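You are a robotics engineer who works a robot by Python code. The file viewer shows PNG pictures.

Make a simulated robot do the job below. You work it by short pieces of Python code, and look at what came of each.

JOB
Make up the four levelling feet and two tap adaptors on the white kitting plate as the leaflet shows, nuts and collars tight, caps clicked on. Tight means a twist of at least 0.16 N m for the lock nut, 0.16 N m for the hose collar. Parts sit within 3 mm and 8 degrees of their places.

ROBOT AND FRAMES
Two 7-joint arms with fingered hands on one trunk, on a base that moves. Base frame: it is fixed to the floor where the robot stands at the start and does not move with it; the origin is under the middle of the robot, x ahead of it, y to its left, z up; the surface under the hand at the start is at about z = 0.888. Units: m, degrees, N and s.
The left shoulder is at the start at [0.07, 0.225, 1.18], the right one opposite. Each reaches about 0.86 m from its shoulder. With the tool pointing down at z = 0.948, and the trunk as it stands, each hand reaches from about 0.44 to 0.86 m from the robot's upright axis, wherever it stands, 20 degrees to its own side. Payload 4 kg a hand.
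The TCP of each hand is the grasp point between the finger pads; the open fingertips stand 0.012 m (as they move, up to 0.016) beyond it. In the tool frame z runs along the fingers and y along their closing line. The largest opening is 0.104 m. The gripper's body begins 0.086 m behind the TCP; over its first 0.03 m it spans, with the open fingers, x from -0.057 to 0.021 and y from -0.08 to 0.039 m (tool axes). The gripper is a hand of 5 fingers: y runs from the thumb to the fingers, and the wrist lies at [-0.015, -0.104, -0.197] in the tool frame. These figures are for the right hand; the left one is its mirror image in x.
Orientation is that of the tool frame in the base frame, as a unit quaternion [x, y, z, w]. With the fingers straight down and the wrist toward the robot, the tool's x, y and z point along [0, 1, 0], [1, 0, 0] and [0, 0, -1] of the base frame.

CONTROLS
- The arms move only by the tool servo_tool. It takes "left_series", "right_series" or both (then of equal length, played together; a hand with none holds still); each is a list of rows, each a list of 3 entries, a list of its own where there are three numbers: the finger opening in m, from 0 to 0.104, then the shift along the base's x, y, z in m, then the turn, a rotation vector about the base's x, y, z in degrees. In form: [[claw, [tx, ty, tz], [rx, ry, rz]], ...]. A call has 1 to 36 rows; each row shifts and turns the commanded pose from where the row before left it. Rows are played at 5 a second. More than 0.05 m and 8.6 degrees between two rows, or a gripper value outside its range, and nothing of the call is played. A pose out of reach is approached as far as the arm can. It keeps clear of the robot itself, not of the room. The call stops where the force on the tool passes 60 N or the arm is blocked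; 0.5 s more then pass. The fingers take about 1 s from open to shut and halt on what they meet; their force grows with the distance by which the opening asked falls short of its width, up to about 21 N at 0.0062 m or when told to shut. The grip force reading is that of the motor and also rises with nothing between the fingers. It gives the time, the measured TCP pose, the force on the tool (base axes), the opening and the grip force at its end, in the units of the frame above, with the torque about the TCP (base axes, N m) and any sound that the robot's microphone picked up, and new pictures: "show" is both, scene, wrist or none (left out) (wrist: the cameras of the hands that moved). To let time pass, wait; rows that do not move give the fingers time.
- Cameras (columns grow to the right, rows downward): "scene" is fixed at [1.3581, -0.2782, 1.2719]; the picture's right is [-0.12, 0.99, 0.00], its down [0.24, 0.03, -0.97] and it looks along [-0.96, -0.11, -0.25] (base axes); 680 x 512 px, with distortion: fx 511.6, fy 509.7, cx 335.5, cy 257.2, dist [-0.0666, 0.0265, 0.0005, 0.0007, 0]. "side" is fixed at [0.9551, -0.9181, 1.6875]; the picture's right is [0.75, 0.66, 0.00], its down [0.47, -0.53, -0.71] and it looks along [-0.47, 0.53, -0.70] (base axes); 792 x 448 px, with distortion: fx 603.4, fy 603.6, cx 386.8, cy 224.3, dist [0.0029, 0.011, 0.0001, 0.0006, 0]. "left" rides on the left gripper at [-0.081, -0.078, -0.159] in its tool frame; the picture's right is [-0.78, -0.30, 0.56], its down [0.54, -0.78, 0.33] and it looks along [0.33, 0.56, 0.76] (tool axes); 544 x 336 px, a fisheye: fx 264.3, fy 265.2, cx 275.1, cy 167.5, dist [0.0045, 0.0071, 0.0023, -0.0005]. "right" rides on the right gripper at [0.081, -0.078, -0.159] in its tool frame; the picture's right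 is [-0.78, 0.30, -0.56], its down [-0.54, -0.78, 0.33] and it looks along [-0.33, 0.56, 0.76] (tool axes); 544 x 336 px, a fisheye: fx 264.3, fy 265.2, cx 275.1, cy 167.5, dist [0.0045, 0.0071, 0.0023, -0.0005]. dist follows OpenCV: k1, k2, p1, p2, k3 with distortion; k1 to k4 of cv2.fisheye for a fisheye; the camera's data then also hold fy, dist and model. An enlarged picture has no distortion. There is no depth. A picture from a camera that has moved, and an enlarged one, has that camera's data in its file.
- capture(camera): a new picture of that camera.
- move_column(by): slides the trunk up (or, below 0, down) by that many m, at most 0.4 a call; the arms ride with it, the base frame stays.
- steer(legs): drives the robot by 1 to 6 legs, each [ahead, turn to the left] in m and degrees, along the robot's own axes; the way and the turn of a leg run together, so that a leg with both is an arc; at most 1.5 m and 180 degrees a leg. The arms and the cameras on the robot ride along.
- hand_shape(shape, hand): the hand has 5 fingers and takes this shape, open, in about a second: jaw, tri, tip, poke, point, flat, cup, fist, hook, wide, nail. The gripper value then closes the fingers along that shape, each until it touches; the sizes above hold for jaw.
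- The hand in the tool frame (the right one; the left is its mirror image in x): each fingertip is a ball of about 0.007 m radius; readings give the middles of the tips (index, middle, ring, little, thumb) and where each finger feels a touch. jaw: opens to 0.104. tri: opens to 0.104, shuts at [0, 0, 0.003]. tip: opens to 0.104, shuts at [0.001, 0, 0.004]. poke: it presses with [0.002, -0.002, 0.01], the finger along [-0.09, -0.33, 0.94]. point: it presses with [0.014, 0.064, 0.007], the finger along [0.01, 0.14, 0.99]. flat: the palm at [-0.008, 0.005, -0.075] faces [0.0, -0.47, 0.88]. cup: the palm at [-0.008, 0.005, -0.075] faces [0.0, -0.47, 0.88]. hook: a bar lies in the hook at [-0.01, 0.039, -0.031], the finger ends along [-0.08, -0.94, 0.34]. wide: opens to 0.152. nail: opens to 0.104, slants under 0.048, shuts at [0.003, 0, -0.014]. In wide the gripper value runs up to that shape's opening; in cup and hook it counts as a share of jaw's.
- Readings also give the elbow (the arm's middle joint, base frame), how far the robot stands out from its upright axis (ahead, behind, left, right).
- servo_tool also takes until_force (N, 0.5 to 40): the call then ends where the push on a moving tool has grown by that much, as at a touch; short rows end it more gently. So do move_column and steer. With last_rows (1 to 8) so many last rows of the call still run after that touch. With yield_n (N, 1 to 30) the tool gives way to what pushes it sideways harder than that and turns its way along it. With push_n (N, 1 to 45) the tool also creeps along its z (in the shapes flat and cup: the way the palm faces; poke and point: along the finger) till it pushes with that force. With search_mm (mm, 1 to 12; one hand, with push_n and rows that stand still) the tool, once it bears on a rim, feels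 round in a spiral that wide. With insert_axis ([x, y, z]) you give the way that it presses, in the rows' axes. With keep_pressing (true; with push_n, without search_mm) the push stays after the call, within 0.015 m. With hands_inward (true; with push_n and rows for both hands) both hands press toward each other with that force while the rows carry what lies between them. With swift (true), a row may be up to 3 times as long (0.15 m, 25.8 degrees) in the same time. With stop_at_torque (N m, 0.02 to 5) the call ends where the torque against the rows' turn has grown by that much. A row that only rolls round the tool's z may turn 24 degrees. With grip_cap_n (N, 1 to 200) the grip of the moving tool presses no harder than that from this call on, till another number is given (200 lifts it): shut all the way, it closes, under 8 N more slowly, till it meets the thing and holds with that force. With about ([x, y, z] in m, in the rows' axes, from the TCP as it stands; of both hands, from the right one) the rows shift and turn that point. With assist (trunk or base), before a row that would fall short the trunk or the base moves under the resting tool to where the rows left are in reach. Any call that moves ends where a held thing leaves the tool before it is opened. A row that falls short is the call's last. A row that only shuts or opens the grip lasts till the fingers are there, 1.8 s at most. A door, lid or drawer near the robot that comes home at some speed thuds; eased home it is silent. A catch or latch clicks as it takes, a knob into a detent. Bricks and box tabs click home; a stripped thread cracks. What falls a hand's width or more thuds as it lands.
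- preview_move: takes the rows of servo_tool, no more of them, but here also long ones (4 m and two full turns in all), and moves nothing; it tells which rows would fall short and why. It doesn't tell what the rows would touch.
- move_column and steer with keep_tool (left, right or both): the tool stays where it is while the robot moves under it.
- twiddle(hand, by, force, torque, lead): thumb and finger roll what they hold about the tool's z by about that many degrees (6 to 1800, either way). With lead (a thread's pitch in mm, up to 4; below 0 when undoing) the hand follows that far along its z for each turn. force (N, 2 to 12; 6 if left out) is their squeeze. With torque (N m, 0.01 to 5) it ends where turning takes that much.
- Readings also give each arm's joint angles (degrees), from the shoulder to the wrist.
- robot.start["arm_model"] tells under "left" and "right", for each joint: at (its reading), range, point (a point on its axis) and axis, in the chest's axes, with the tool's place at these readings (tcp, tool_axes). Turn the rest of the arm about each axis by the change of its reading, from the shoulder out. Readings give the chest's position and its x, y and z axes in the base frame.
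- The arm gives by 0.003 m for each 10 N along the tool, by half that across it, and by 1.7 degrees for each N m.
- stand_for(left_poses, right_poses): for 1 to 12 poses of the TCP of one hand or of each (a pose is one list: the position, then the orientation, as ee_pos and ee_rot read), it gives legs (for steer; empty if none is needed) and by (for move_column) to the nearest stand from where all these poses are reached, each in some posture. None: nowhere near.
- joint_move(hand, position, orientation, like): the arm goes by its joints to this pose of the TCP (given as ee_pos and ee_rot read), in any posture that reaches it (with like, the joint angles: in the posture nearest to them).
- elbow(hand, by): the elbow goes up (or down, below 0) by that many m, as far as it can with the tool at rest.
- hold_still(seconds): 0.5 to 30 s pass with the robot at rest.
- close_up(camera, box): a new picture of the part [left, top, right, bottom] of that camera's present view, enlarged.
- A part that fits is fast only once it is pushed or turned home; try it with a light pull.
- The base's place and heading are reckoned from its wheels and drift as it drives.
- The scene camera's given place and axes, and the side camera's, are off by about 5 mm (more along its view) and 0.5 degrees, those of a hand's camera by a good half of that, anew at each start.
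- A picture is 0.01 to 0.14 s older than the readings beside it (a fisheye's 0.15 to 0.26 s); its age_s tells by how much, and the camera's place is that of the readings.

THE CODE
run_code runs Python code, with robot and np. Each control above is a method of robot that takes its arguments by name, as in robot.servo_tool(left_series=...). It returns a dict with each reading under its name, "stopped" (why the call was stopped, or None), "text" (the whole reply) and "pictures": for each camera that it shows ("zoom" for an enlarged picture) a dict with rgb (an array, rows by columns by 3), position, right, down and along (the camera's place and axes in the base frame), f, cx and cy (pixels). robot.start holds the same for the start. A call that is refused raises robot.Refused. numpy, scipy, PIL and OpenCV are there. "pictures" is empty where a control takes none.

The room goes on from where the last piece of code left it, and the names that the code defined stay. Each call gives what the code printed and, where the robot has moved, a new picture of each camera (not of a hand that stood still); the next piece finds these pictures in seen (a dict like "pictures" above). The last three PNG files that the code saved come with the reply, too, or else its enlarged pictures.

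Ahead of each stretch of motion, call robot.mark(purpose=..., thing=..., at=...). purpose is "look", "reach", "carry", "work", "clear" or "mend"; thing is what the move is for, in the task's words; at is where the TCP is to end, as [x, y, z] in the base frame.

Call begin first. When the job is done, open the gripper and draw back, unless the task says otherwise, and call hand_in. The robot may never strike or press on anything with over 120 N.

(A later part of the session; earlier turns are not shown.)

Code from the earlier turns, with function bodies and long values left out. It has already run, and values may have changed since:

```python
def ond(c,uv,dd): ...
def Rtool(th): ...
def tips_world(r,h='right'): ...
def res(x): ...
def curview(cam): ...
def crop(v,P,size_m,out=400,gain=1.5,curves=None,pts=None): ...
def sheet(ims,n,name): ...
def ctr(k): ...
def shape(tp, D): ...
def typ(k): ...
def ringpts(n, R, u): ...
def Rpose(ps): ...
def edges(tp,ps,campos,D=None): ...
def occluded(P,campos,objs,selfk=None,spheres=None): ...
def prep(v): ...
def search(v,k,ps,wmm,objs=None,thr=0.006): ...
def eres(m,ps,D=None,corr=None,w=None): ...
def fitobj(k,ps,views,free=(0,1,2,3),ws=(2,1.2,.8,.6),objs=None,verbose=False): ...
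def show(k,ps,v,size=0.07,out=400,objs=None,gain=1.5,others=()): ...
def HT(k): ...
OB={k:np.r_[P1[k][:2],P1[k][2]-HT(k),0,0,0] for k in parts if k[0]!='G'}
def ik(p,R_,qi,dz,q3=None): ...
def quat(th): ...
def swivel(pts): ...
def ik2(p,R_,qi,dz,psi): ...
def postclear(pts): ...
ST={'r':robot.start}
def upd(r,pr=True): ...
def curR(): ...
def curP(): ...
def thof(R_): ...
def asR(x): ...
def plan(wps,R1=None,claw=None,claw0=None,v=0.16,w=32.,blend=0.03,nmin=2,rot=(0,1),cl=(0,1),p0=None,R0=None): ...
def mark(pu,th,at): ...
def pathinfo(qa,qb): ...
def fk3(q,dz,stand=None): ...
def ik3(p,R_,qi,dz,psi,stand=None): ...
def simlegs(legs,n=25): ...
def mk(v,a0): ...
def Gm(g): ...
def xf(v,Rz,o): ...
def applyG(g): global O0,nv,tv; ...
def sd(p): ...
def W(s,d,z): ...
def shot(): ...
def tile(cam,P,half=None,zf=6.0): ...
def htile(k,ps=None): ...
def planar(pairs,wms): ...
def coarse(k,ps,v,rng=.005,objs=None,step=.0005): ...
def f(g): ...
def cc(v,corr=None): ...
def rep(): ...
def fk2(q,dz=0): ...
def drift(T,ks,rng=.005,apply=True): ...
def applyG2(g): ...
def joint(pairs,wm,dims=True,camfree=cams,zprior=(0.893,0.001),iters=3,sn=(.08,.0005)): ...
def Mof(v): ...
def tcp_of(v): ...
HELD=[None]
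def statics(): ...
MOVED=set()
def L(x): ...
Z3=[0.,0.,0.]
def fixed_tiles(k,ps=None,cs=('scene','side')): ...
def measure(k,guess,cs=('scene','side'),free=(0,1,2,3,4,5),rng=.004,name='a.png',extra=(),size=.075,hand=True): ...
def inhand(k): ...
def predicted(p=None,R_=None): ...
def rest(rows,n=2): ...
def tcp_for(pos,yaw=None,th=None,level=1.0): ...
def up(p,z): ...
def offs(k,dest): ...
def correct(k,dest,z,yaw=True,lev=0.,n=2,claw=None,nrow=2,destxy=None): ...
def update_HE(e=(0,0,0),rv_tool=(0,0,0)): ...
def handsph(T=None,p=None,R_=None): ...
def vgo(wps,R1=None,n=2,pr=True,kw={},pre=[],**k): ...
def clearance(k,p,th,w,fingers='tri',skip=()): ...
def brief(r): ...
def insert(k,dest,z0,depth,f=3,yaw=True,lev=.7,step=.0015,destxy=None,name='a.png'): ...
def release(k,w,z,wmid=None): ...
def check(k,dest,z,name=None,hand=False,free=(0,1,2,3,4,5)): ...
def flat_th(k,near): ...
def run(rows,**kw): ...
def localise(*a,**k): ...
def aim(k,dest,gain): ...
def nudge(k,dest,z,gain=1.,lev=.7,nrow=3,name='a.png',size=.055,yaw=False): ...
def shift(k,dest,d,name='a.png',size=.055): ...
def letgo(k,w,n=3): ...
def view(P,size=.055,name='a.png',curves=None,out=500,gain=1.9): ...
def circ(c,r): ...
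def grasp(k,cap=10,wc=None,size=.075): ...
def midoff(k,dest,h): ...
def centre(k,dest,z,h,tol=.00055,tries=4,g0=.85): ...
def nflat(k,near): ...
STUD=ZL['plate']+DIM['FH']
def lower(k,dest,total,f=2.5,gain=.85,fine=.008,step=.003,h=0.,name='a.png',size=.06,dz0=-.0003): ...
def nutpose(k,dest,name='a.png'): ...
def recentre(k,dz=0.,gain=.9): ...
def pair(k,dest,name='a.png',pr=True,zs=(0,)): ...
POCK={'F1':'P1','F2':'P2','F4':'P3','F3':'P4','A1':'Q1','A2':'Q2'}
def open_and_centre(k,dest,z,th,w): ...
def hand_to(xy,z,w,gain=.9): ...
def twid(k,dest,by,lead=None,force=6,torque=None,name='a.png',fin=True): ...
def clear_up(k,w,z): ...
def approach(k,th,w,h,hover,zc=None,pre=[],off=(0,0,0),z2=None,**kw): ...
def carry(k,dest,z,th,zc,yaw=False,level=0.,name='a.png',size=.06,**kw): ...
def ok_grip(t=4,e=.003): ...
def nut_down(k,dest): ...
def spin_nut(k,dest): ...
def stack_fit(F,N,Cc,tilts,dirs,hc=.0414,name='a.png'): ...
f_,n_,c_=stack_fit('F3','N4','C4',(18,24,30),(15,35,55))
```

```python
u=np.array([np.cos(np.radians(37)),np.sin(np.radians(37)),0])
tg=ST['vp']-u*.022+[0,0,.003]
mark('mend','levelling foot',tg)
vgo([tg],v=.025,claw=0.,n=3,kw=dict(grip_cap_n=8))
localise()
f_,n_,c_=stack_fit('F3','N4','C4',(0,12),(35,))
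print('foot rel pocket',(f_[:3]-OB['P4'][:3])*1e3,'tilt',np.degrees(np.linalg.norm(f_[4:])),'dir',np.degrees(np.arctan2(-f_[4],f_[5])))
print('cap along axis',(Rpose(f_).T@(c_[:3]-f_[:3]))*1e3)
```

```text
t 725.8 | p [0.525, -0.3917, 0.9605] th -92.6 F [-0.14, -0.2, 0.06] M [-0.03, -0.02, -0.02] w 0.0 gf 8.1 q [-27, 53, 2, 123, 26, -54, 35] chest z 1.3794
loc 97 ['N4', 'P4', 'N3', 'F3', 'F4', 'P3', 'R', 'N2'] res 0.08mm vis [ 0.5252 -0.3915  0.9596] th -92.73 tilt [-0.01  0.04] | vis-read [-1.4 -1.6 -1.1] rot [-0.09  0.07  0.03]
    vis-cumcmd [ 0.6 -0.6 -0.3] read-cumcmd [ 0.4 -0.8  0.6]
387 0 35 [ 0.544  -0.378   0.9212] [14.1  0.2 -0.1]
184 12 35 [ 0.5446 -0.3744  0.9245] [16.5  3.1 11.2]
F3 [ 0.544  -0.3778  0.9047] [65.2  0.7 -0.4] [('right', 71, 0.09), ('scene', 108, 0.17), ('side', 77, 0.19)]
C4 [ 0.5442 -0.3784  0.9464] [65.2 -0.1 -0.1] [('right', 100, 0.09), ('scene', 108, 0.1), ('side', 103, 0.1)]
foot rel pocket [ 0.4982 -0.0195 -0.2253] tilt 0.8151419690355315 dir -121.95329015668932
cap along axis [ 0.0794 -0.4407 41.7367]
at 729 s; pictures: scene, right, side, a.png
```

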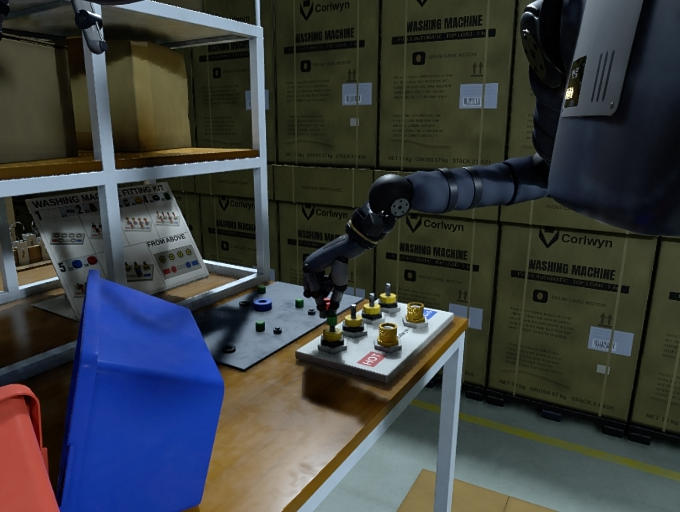

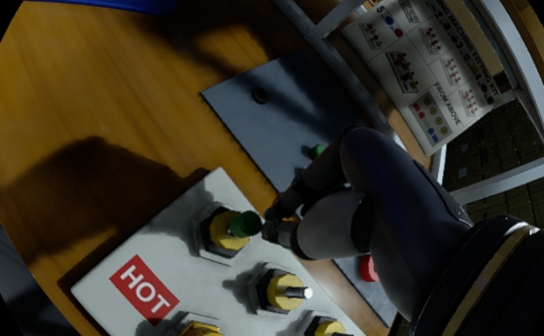

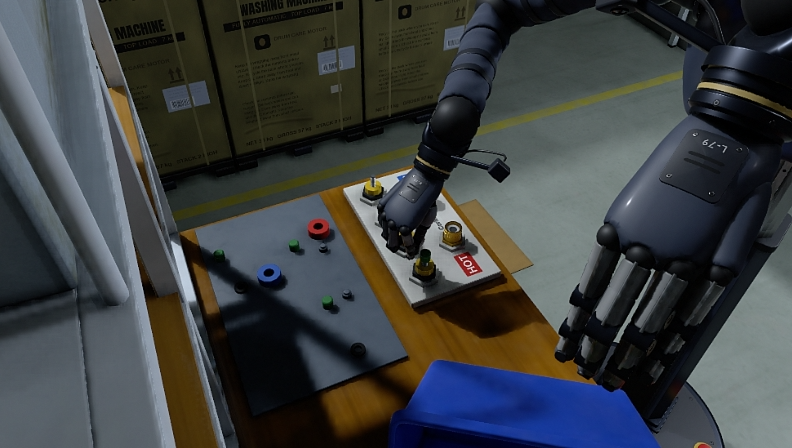

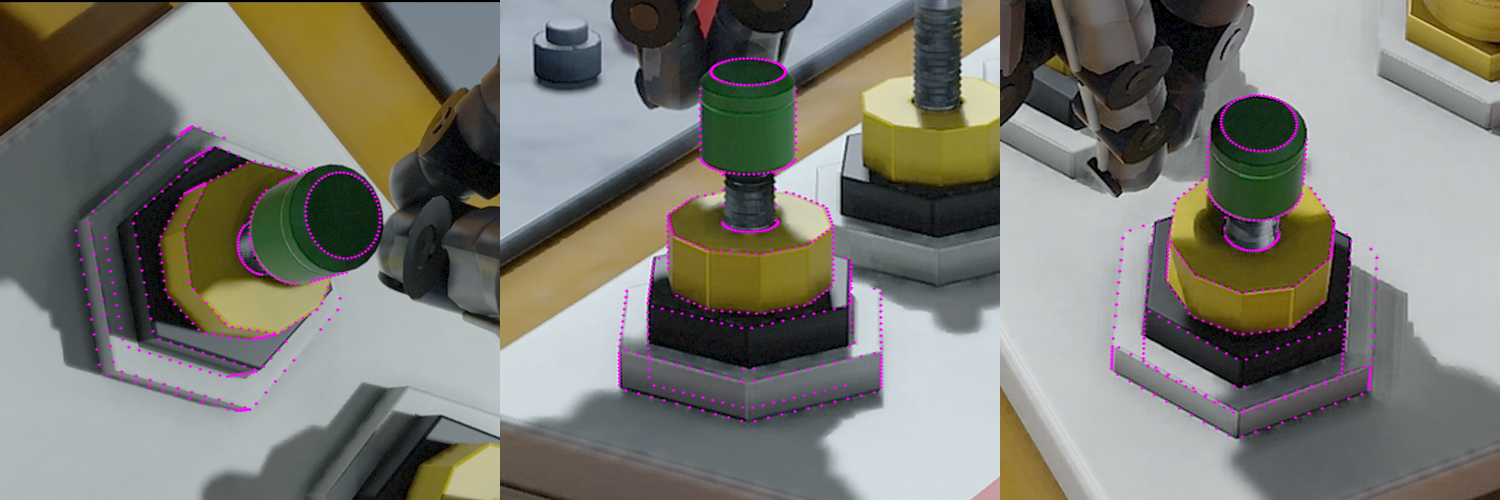

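```python
OB['F3']=np.r_[n_[:2],.9049,f_[3],0,0];OB['N4']=n_.copy();OB['C4']=c_.copy();MOVED.discard('C4')
T=np.array(ST['r']['right_fingertips']);print(T[[0,4]])
offT=(T[0]+T[4])/2*[1,1,0]
tg=np.r_[OB['C4'][:2],OB['C4'][2]+.017+.0124+.003]-ST['vR']@offT
mark('reach','cap',tg)
p0=ST['vp'];vgo([up(p0,.984),up(tg,.984),tg],v=.08,blend=.008)
localise();print((ST['vp']-tg)*1e3)
view(OB['C4'][:3]+[0,0,.017],.06)
```

```text
[[ 0.0018  0.0024  0.0047]
 [-0.0006 -0.0072  0.0034]]
t 730.7 | p [0.5428, -0.3806, 0.9812] th -92.6 F [-0.15, 0.11, 0.04] M [0.0, 0.01, -0.03] w 0.0 gf 8.6 q [-29, 52, 4, 128, 25, -58, 37] chest z 1.3794
loc 98 ['C4', 'N4', 'P4', 'N3', 'F4', 'F3', 'P3', 'A2', 'Q2'] res 0.06mm vis [ 0.5427 -0.3811  0.9804] th -92.70 tilt [ 0.1  -0.08] | vis-read [-1.  -0.5 -0.5] rot [-0.12 -0.07 -0.08]
    vis-cumcmd [-0.2 -0.9  1.4] read-cumcmd [-0.1 -0.4  2.1]
[-0.7651 -0.3243  1.6055]
at 731 s; pictures: scene, right, side, a.png
```

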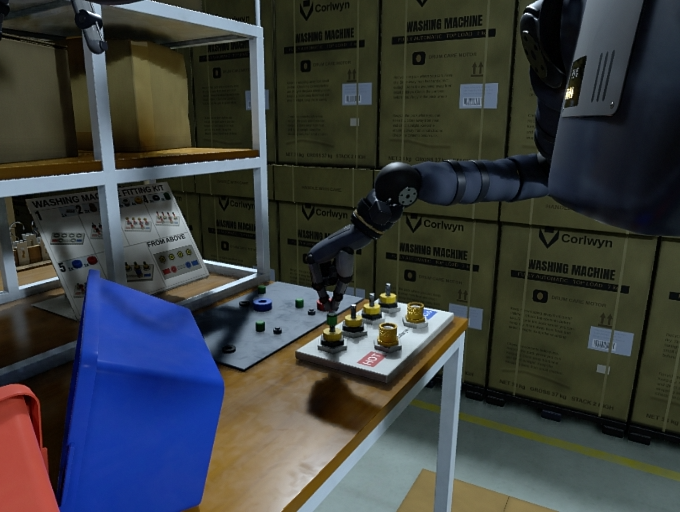

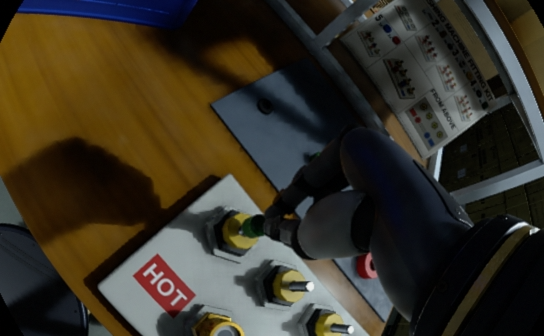

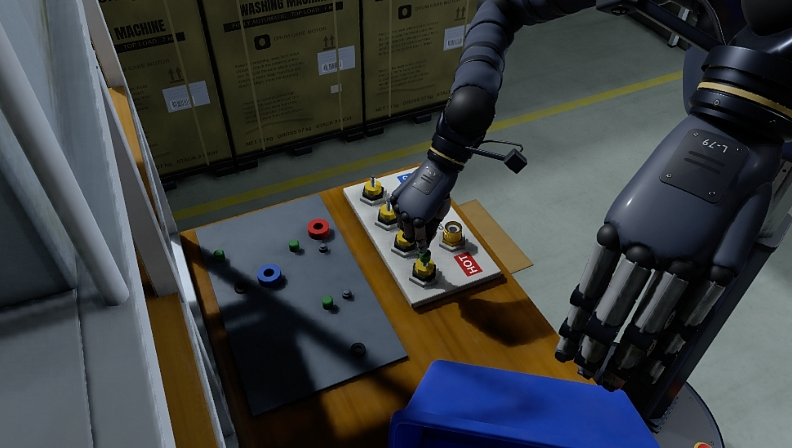

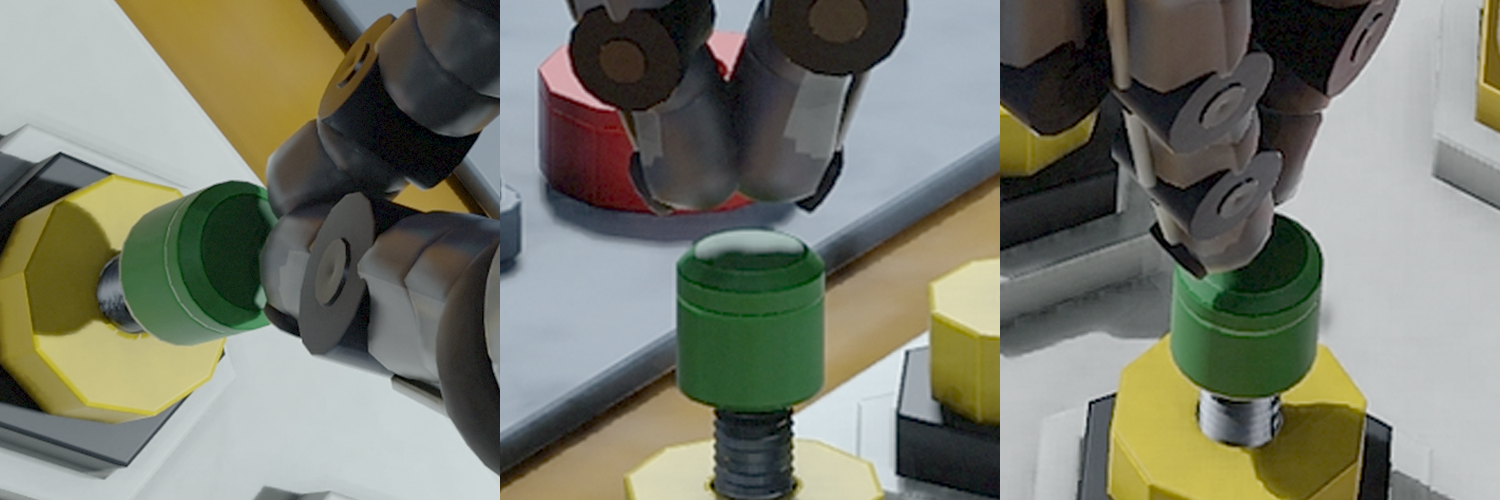

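```python
mark('work','cap',np.r_[OB['C4'][:2],.971])
rows=[[0.,[.0004,.0008,-.001],Z3]]*2+[[0.,[0,0,-.0018],Z3]]*9+[[0.,Z3,Z3]]*1
r=run(rows,until_force=18);print(r['right_fingertips'])
localise();measure('C4',OB['C4']-[0,0,.002,0,0,0],extra=['F3'],rng=.003,size=.07);offs('C4','F3')
```

```text
t 733.4 | p [0.543, -0.3783, 0.9735] th -92.4 F [-0.9, 0.8, 2.7] M [0.03, 0.03, 0.01] w 0.0 gf 5.3 q [-29, 52, 3, 128, 24, -58, 36] chest z 1.3799
   > heard: snap
   > stopped in row 11 (right hand): the force on the tool changed by as much as was asked; the commanded pose now lies on the row's line, as far along as the tool got
[[0.0022, 0.004, 0.0046], [-0.0092, -0.0032, -0.054], [-0.0242, -0.0042, -0.062], [-0.0359, -0.0066, -0.0674], [-0.0021, -0.006, 0.0037]]
loc 99 ['N4', 'C4', 'P4', 'N3', 'F3', 'F4', 'P3', 'A2', 'Q2'] res 0.09mm vis [ 0.5436 -0.3796  0.9741] th -92.49 tilt [-0.06 -0.66] | vis-read [-1.7 -1.4 -1.1] rot [-0.7  -0.05  0.13]
    vis-cumcmd [0. 0. 0.] read-cumcmd [-0.6  1.3 -0.6]
C4 [ 0.5438 -0.3785  0.9453] [65.2 -0.6  0.6] [('right', 57, 0.06), ('scene', 74, 0.07), ('side', 56, 0.09)]
offset to F3 xy mm [-0.18 -0.45] z 0.9453 yaw 0.0 tilt [-0.6  0.6]
at 733 s; pictures: scene, right, side, a.png
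```

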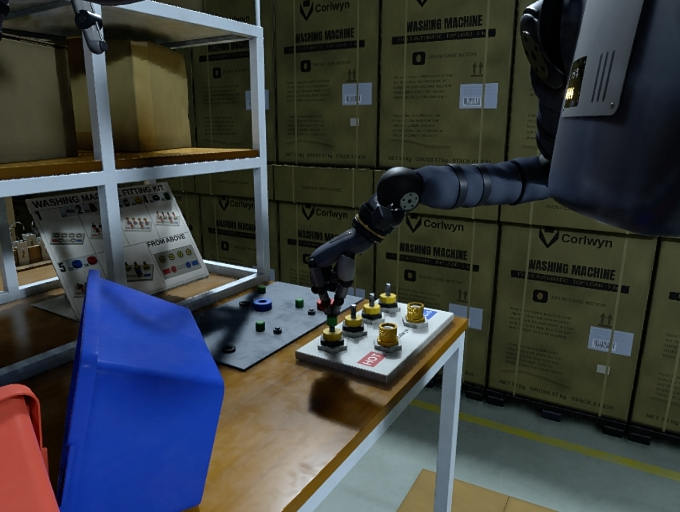

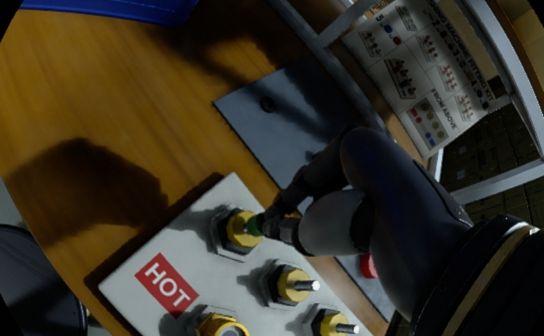

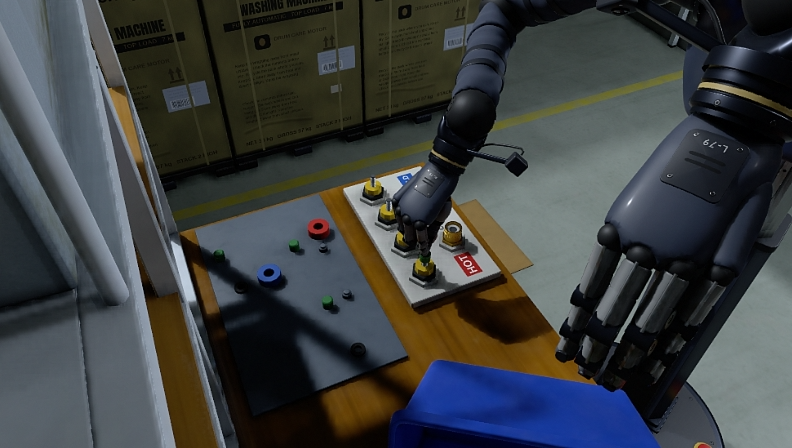

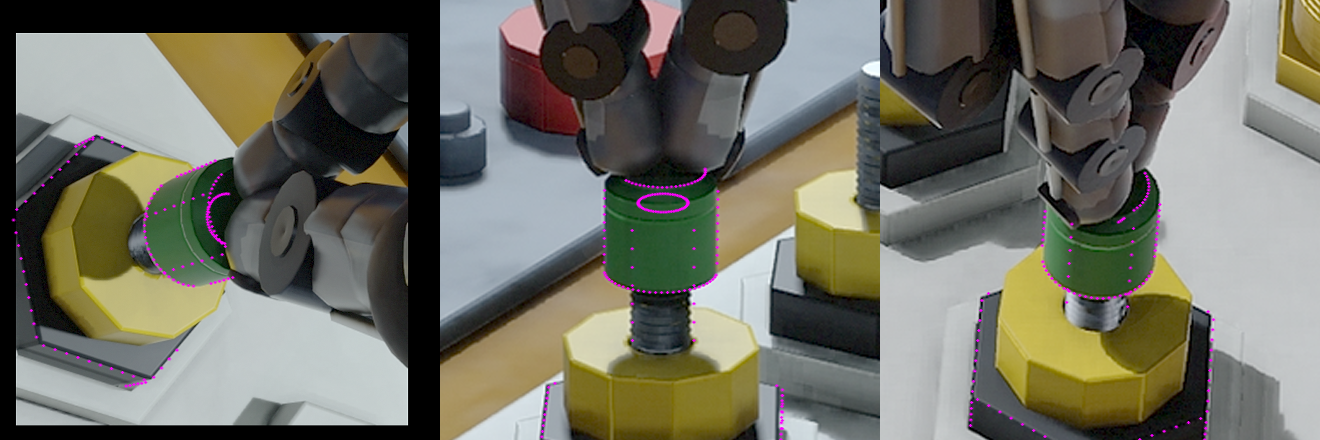

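```python
for k_ in ('C3','C1','C2'):
    print(k_,[(th,clearance(k_,OB[k_][:3]+[0,0,.0145]-Rtool(th)@[0,.0013,0],th,.027,'tri')[:1]) for th in (-70,-85,-100,-115,-130,-140,-150)])
for th in (-70,-140,-145):
    pv=robot.preview_move(right_series=plan([up(ST['vp'],.995),OB['C3'][:3]+[0,0,.0145]],th,p0=ST['vp'],R0=ST['vR']));print(th,pv['text'][:200])
```

```text
C3 [(-70, [(np.float64(4.9), 'G2')]), (-85, [(np.float64(-0.1), 'G2')]), (-100, [(np.float64(-2.5), 'G2')]), (-115, [(np.float64(-2.0), 'G2')]), (-130, [(np.float64(1.5), 'G2')]), (-140, [(np.float64(5.1), 'G2')]), (-150, [(np.float64(8.8), 'G2')])]
C1 [(-70, [(np.float64(6.4), 'R')]), (-85, [(np.float64(3.8), 'R')]), (-100, [(np.float64(4.0), 'R')]), (-115, [(np.float64(6.9), 'R')]), (-130, [(np.float64(11.4), 'G1')]), (-140, [(np.float64(10.5), 'G1')]), (-150, [(np.float64(11.0), 'G1')])]
C2 [(-70, [(np.float64(21.9), 'rail')]), (-85, [(np.float64(19.7), 'rail')]), (-100, [(np.float64(19.3), 'rail')]), (-115, [(np.float64(20.6), 'rail')]), (-130, [(np.float64(19.4), 'rail')]), (-140, [(np.float64(19.6), 'rail')]), (-150, [(np.float64(20.5), 'rail')])]
-70 every row is in reach
right fingertips at the last pose, as now bent (base frame): [[0.466, -0.527, 0.903], [0.453, -0.525, 0.961], [0.438, -0.528, 0.969], [0.426, -0.531, 0.974], [0.459, -0.519, 0.90
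-140 every row is in reach
right fingertips at the last pose, as now bent (base frame): [[0.461, -0.528, 0.903], [0.459, -0.515, 0.961], [0.45, -0.502, 0.969], [0.444, -0.491, 0.974], [0.466, -0.518, 0.903
-145 every row is in reach
right fingertips at the last pose, as now bent (base frame): [[0.46, -0.528, 0.903], [0.459, -0.515, 0.961], [0.452, -0.501, 0.969], [0.446, -0.49, 0.974], [0.466, -0.519, 0.903]
at 733 s; pictures: scene, side
```

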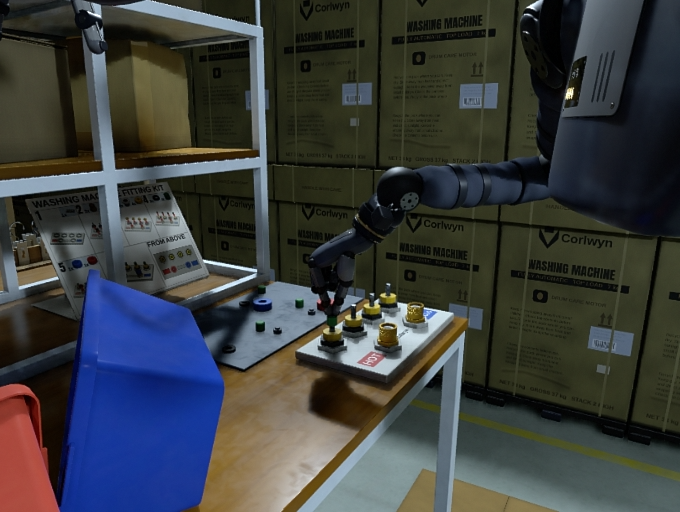

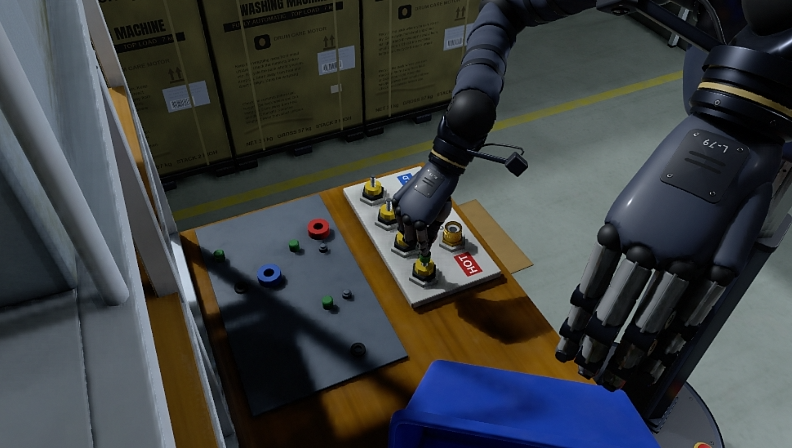

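```python
mark('clear','cap',up(ST['vp'],.995));p0=ST['vp'].copy();R0=ST['vR'].copy()
run(plan([up(p0,.995)],p0=p0,R0=R0,v=.12,claw0=0.),pr=False)
mark('reach','cap',OB['C3'][:3]+[0,0,.0145])
upd(robot.hand_shape(shape='tri',hand='right'),pr=False);ST['claw']=.102;ST['vp'],ST['vR']=up(p0,.995),R0
approach('C3',-145,.028,.0145,.017,zc=.995,off=(0,.0013,0))
view(OB['C3'][:3]+[0,0,.015],.09)
check('C4','F3',.9453,free=(0,1,2,4,5))
```

```text
t 739.2 | p [0.4631, -0.5232, 0.9244] th -145.0 F [0.4, 0.38, -0.32] M [-0.01, -0.02, -0.01] w 0.0285 gf 0.0 q [11, 30, -9, 91, -1, -81, 65] chest z 1.3786
loc 100 ['C3', 'W2', 'W1', 'C2', 'P1'] res 0.06mm vis [ 0.4631 -0.524   0.9242] th -145.14 tilt [0.7  0.39] | vis-read [-2.  -0.9 -2.3] rot [-0.05 -0.04 -0.03]
    vis-cumcmd [ 0.2  0.5 -0.4] read-cumcmd [ 0.2  1.3 -0.2]
hover err [ 0.2  0.5 -0.4]
C4 [ 0.5437 -0.3781  0.9452] [65.2  0.7  0.4] [('scene', 107, 0.1), ('side', 107, 0.09)]
offset to F3 xy mm [-0.24 -0.09] z 0.9452 yaw 0.0 tilt [0.7 0.4]
at 739 s; pictures: scene, right, side, a.png
```

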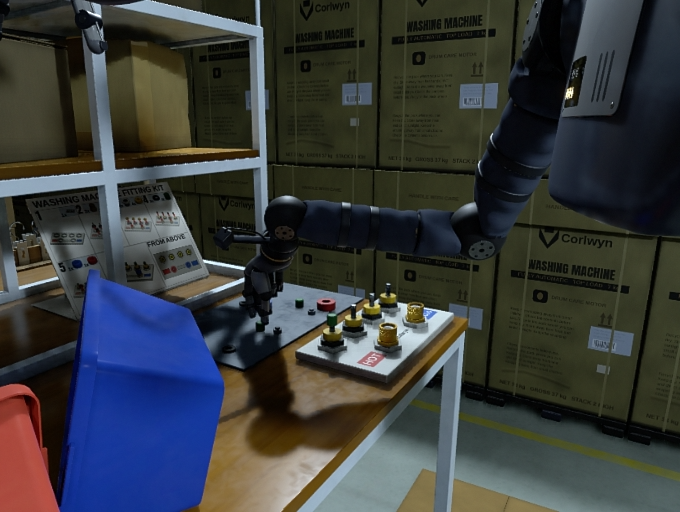

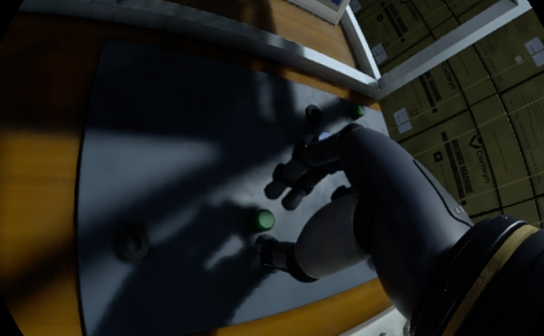

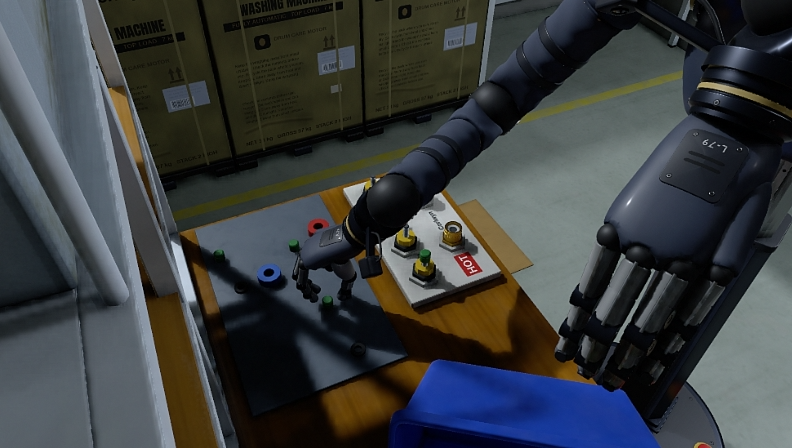

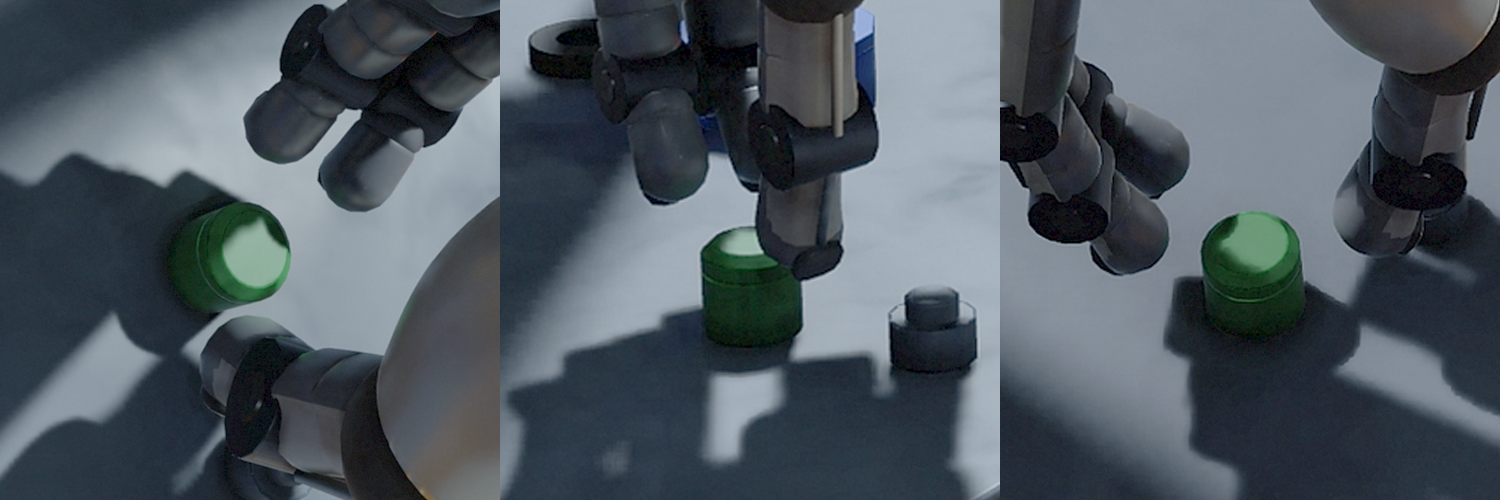

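```python
grasp('C3',cap=10,size=.06);ok_grip(t=6,e=.0035)
carry('C3','F4',STUD+.003,-100,.992,level=.7)
```

```text
t 741.4 | p [0.4638, -0.5234, 0.9076] th -145.0 F [-0.21, 0.11, 0.24] M [-0.01, 0.01, -0.01] w 0.0096 gf 6.6 q [10, 30, -10, 89, -3, -78, 66] chest z 1.3786
   > right_touch: [[0.0054, 0.0067, 0.0024], [-0.0043, 0.0083, 0.0045], -, -, [-0.0012, -0.0084, 0.0021]]
[[0.0094, 0.0115, 0.0043], [-0.0089, 0.0114, 0.004], [-0.0248, -0.0072, -0.0552], [-0.0357, -0.0081, -0.0626], [0.0002, -0.0147, 0.0025]]
loc 101 ['W2', 'W1', 'C2'] res 0.05mm vis [ 0.4626 -0.5246  0.9081] th -145.14 tilt [ 0.1  -0.11] | vis-read [-1.9 -1.3  0.6] rot [ 0.01 -0.05 -0.01]
    vis-cumcmd [-0.2  0.2  0.2] read-cumcmd [ 1.1  1.5 -0.3]
grasp err [-0.3 -0.1  0.5]
C3 [ 0.4619 -0.5243  0.8931] [5.9 0.1 1. ] [('right', 68, 0.14), ('scene', 43, 0.15), ('side', 75, 0.17)]
in hand: pos [-0.7  0.4 15. ] axis [ 0.8 -0.8]
t 745.3 | p [0.4791, -0.3456, 0.9748] th -99.8 F [0.09, -0.03, 0.15] M [-0.04, -0.03, 0.0] w 0.01 gf 9.9 q [-44, 50, 20, 127, 30, -53, 34] chest z 1.3788
   > right_touch: [[0.0061, 0.0071, 0.0037], [-0.0054, 0.008, 0.0015], -, -, [-0.001, -0.0065, 0.0024]]
loc 102 ['N3', 'F4', 'P3', 'N4', 'N2', 'A2', 'P4', 'C4', 'F2'] res 0.08mm vis [ 0.4791 -0.3466  0.9746] th -99.88 tilt [0.27 0.48] | vis-read [-1.6 -2.2 -0.3] rot [-0.17  0.14  0.04]
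    vis-cumcmd [ 0.2  1.6 -0.1] read-cumcmd [0.2 2.6 0.1]
C3 [ 0.478  -0.3472  0.9614] [51.2  1.5  0.1] [('right', 60, 0.1), ('scene', 86, 0.12), ('side', 37, 0.09)]
in hand: pos [-1.1  0.9 13.2] axis [0.5 0.9]
offset to F4 xy mm [-0.13  0.92] z 0.9614 yaw -11.8 tilt [1.5 0.1]
at 745 s; pictures: scene, right, side, a.png
```

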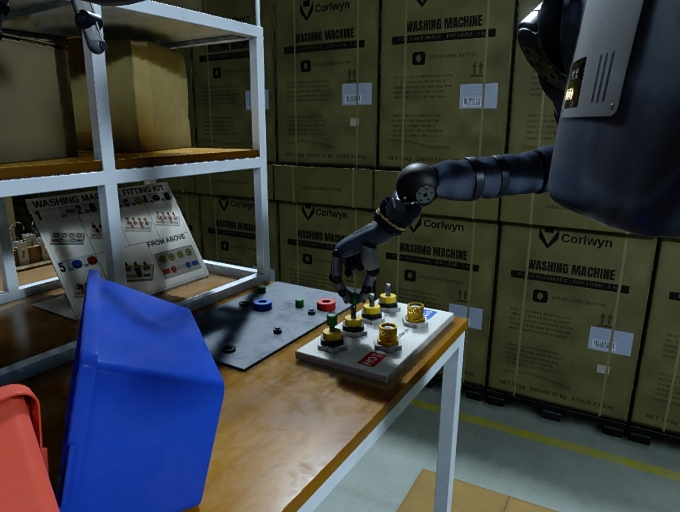

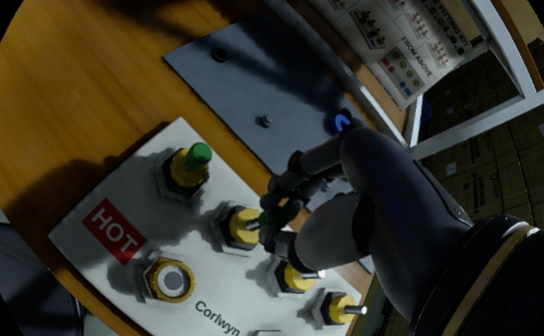

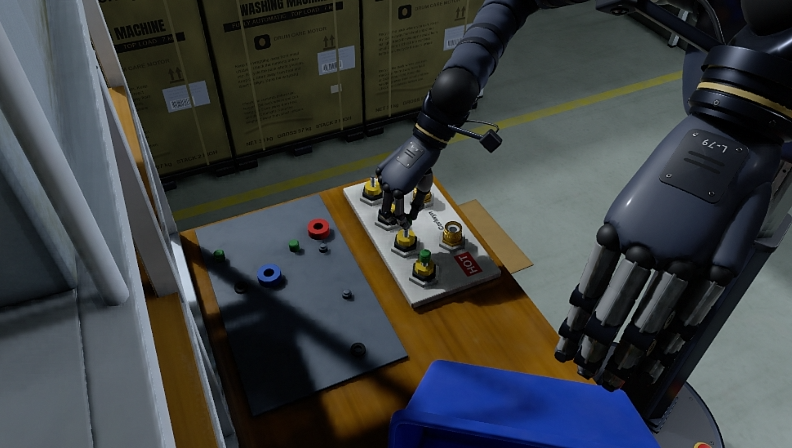

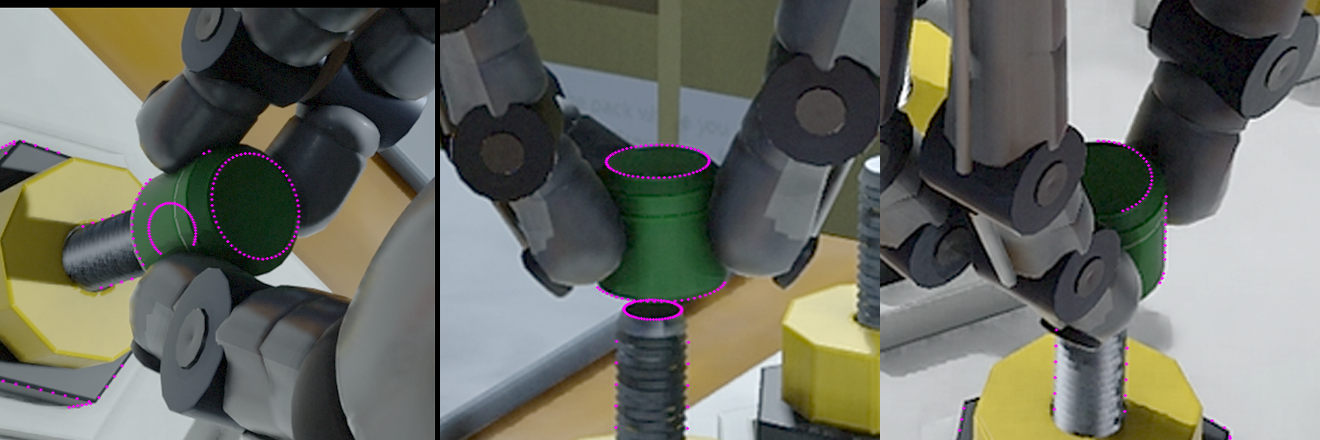

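```python
mark('carry','cap',ST['vp']-[0,0,.015])
lower('C3','F4',OB['C3'][2]-.9435,f=3,dz0=-.0006,fine=.0084)
if OB['C3'][2]<.9475:
    mark('work','cap',ST['vp']-[0,0,.002])
    r=run([[0.,[0,0,-.0012],Z3]]*8+[[0.,Z3,Z3]],until_force=14,grip_cap_n=12)
    localise();measure('C3',OB['C3']-[0,0,.001,0,0,0],extra=['F4'],rng=.003,size=.07);offs('C3','F4');inhand('C3')
```

```text
t 748.3 | p [0.4788, -0.3484, 0.9604] th -99.8 F [-0.2, 0.0, 0.0] M [-0.01, 0.0, 0.02] w 0.01 gf 10.1 q [-42, 49, 17, 124, 28, -51, 34] chest z 1.3787
   > right_touch: [[0.0063, 0.0066, 0.003], [-0.006, 0.0073, 0.0022], -, -, [-0.0012, -0.0079, 0.0013]]
   > stopped in row 12 (right hand): the force on the tool changed by as much as was asked; the commanded pose now lies on the row's line, as far along as the tool got
loc 103 ['N3', 'F4', 'P3', 'N4', 'N2', 'P4', 'A2', 'C4', 'F2'] res 0.10mm vis [ 0.4789 -0.3483  0.9596] th -99.86 tilt [0.22 0.49] | vis-read [-0.5 -1.  -0.9] rot [-0.18  0.18  0.01]
    vis-cumcmd [0. 0. 0.] read-cumcmd [-0.1 -0.1  0.8]
C3 [ 0.4779 -0.3493  0.9467] [51.2  1.2 -0.5] [('right', 67, 0.17), ('scene', 79, 0.09), ('side', 39, 0.12)]
in hand: pos [-0.9  1.2 12.9] axis [-0.1  0.8]
offset to F4 xy mm [-0.24 -1.18] z 0.9467 yaw -11.7 tilt [ 1.2 -0.5]
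t 750.3 | p [0.4779, -0.3487, 0.9566] th -99.6 F [-0.3, 2.0, 13.7] M [-0.05, -0.03, -0.01] w 0.0084 gf 11.7 q [-41, 49, 16, 124, 27, -50, 34] chest z 1.3775
   > right_touch: [[0.006, 0.005, 0.0043], [-0.0059, 0.007, 0.0058], -, -, [-0.0009, -0.0081, 0.0019]]
   > heard: snap
loc 104 ['N3', 'F4', 'P3', 'N4', 'P4', 'N2', 'A2', 'C4', 'F2'] res 0.10mm vis [ 0.4791 -0.3489  0.9566] th -99.79 tilt [ 0.01 -0.01] | vis-read [-1.2 -0.2 -1. ] rot [-0.1   0.2  -0.01]
    vis-cumcmd [ 0.2 -0.6  6.6] read-cumcmd [-1.  -0.4  6.6]
C3 [ 0.478  -0.3487  0.9452] [51.2  0.4  0.2] [('right', 71, 0.06), ('scene', 79, 0.13), ('side', 41, 0.1)]
offset to F4 xy mm [-0.1  -0.64] z 0.9452 yaw -11.7 tilt [0.4 0.2]
in hand: pos [-1.1 -0.  11.4] axis [0.3 0.4]
at 750 s; pictures: scene, right, side, a.png
```

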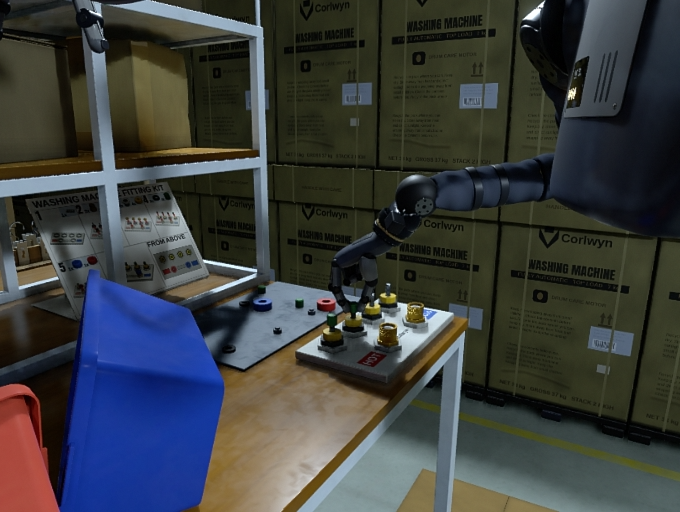

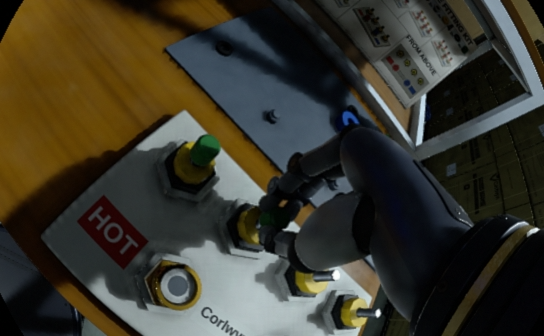

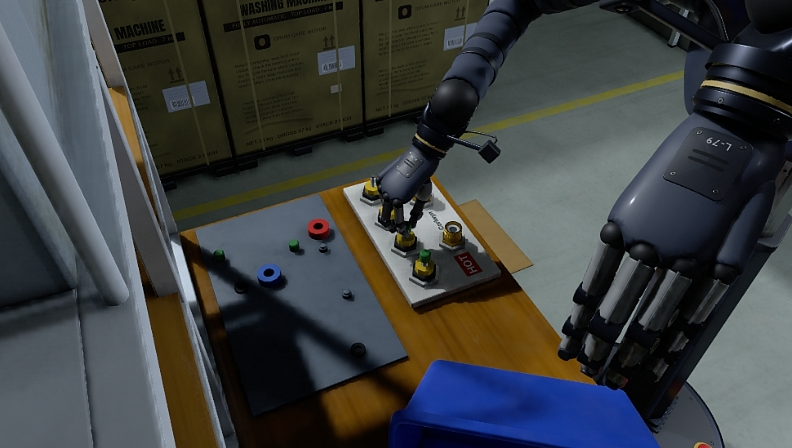

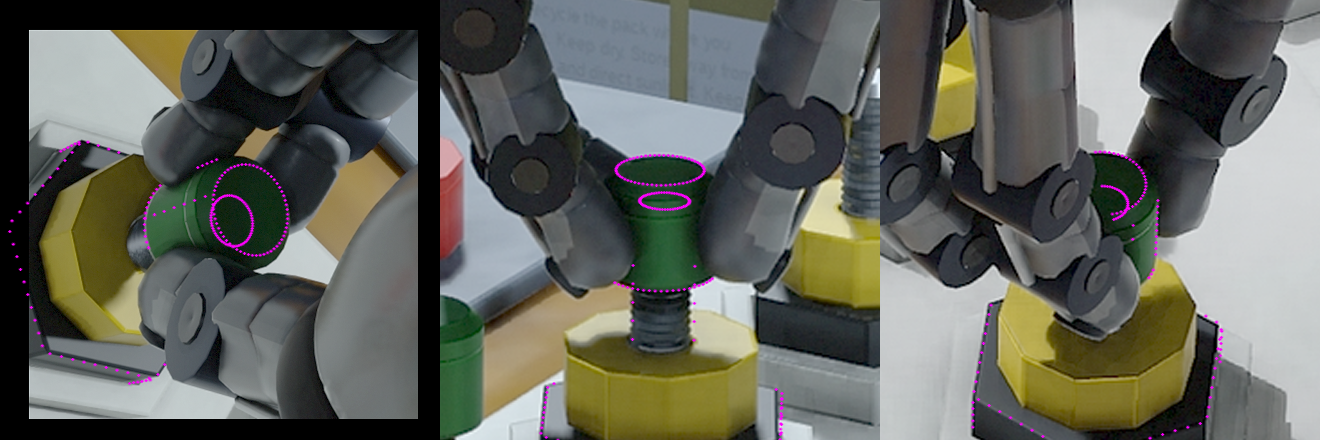

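```python
mark('work','cap',ST['vp']+[0,0,.003])
r=run(rest([[0.,[0,0,.0028],Z3]]*3,2));localise()
measure('C3',OB['C3']+[0,0,.0015,0,0,0],extra=['F4'],rng=.003,size=.09,name=None)
g=OB['N3'].copy();sv=g.copy();g[2]+=OB['C3'][2]-.9452;n=measure('N3',g,rng=.003,size=.09,extra=['C3','P3']);print('cap rise %.2f nut rise %.2f'%((OB['C3'][2]-.9452)*1e3,(n[2]-sv[2])*1e3));OB['N3']=sv
```

```text
t 751.4 | p [0.48, -0.3481, 0.9587] th -99.8 F [-0.02, -0.21, 1.37] M [-0.06, 0.0, -0.04] w 0.0083 gf 12.0 q [-42, 49, 17, 124, 28, -51, 34] chest z 1.379
   > right_touch: [[0.0058, 0.0064, 0.0049], [-0.0053, 0.0069, 0.0037], -, -, [-0.0001, -0.0077, 0.002]]
loc 105 ['N3', 'F4', 'P3', 'N4', 'N2', 'P4', 'A2', 'C4', 'F2'] res 0.10mm vis [ 0.4789 -0.3483  0.9579] th -99.84 tilt [0.22 0.32] | vis-read [-1. -1. -1.] rot [-0.25  0.2   0.03]
    vis-cumcmd [ 0.1 -0.  -0.6] read-cumcmd [1.1 0.2 0.3]
C3 [ 0.4779 -0.3489  0.9452] [51.2 -0.4  0.1] [('right', 69, 0.09), ('scene', 81, 0.11), ('side', 39, 0.06)]
N3 [ 0.4779 -0.3484  0.9213] [45.3  0.3  0. ] [('right', 85, 0.06), ('scene', 123, 0.12), ('side', 114, 0.08)]
cap rise -0.00 nut rise -0.02
at 751 s; pictures: scene, side, a.png
```

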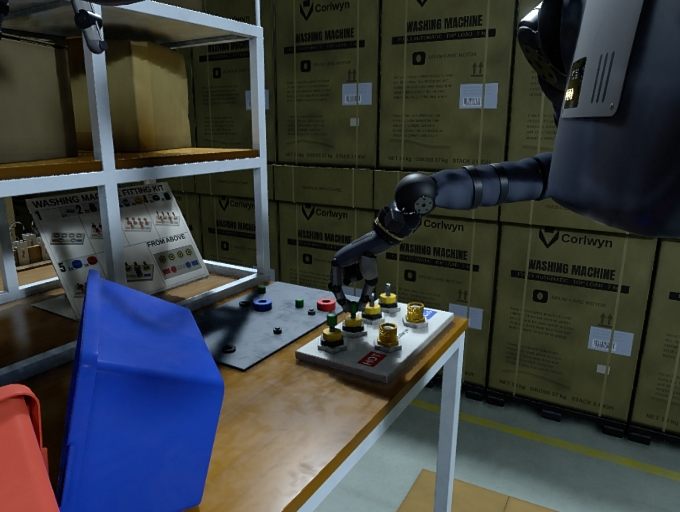

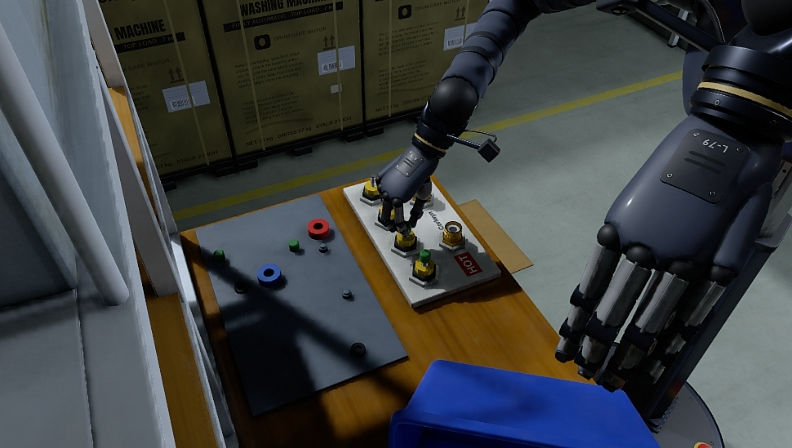

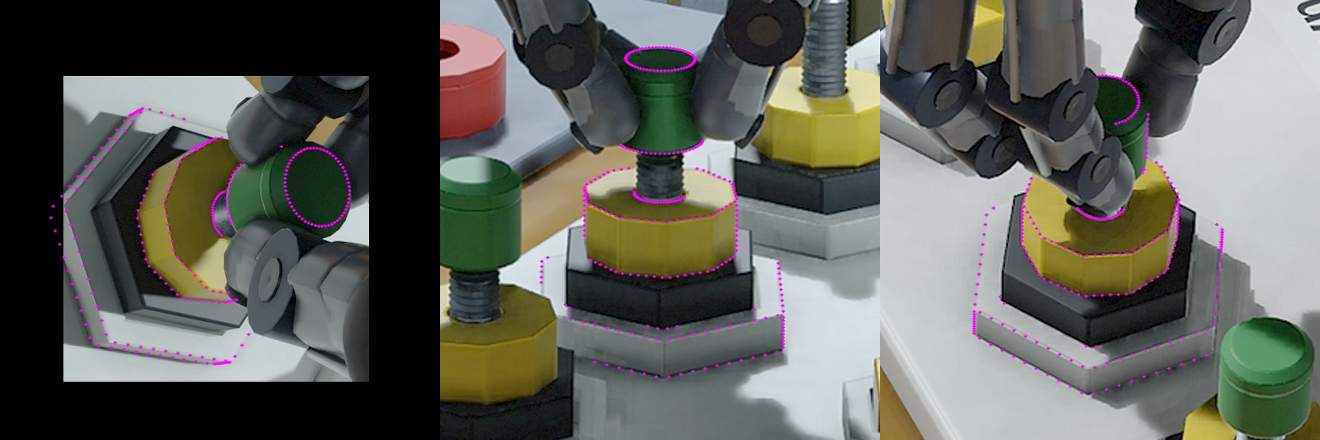

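```python
def pullcheck(k,N,dz,P):
    mark('work','cap',ST['vp']+[0,0,.003]);n=max(2,int(np.ceil(dz/.003)));z0=OB[k][2]
    r=run(rest([[0.,[0,0,dz/n],Z3]]*n,2));MOVED.add(N);localise()
    measure(k,OB[k]+[0,0,.0015,0,0,0],rng=.003,size=.09,name=None)
    g=OB[N].copy();sv=g.copy();g[2]+=OB[k][2]-z0;n=measure(N,g,rng=.003,size=.09,extra=[k,P]);print('cap rise %.2f nut rise %.2f'%((OB[k][2]-z0)*1e3,(n[2]-sv[2])*1e3));OB[N]=sv;MOVED.discard(N)
    return OB[k][2]-z0,n[2]-sv[2]
MOVED.add('F4');rise=pullcheck('C3','N3',.003,'P3');MOVED.discard('F4')
```

```text
t 752.4 | p [0.478, -0.3486, 0.96] th -99.9 F [0.07, -0.27, -0.54] M [-0.04, -0.01, -0.06] w 0.0079 gf 11.7 q [-42, 49, 17, 124, 28, -51, 34] chest z 1.3791
   > right_touch: [[0.0063, 0.0056, 0.0031], [-0.0062, 0.0071, 0.003], -, -, [0.0004, -0.0077, 0.0017]]
loc 106 ['P3', 'N4', 'N2', 'P4', 'A2', 'C4', 'F2', 'F3', 'P2'] res 0.09mm vis [ 0.4786 -0.3483  0.9599] th -99.88 tilt [0.26 0.39] | vis-read [-1.1 -0.9 -1.5] rot [-0.13  0.11 -0.02]
    vis-cumcmd [-0.3  0.1 -1.5] read-cumcmd [-0.9 -0.3 -1.4]
C3 [ 0.4777 -0.3489  0.947 ] [51.2  0.4 -0.1] [('right', 73, 0.08), ('scene', 83, 0.11), ('side', 41, 0.07)]
N3 [ 0.4777 -0.348   0.9231] [45.1  1.3  0. ] [('right', 84, 0.06), ('scene', 124, 0.15), ('side', 113, 0.08)]
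cap rise 1.83 nut rise 1.87
at 752 s; pictures: scene, side, a.png
```

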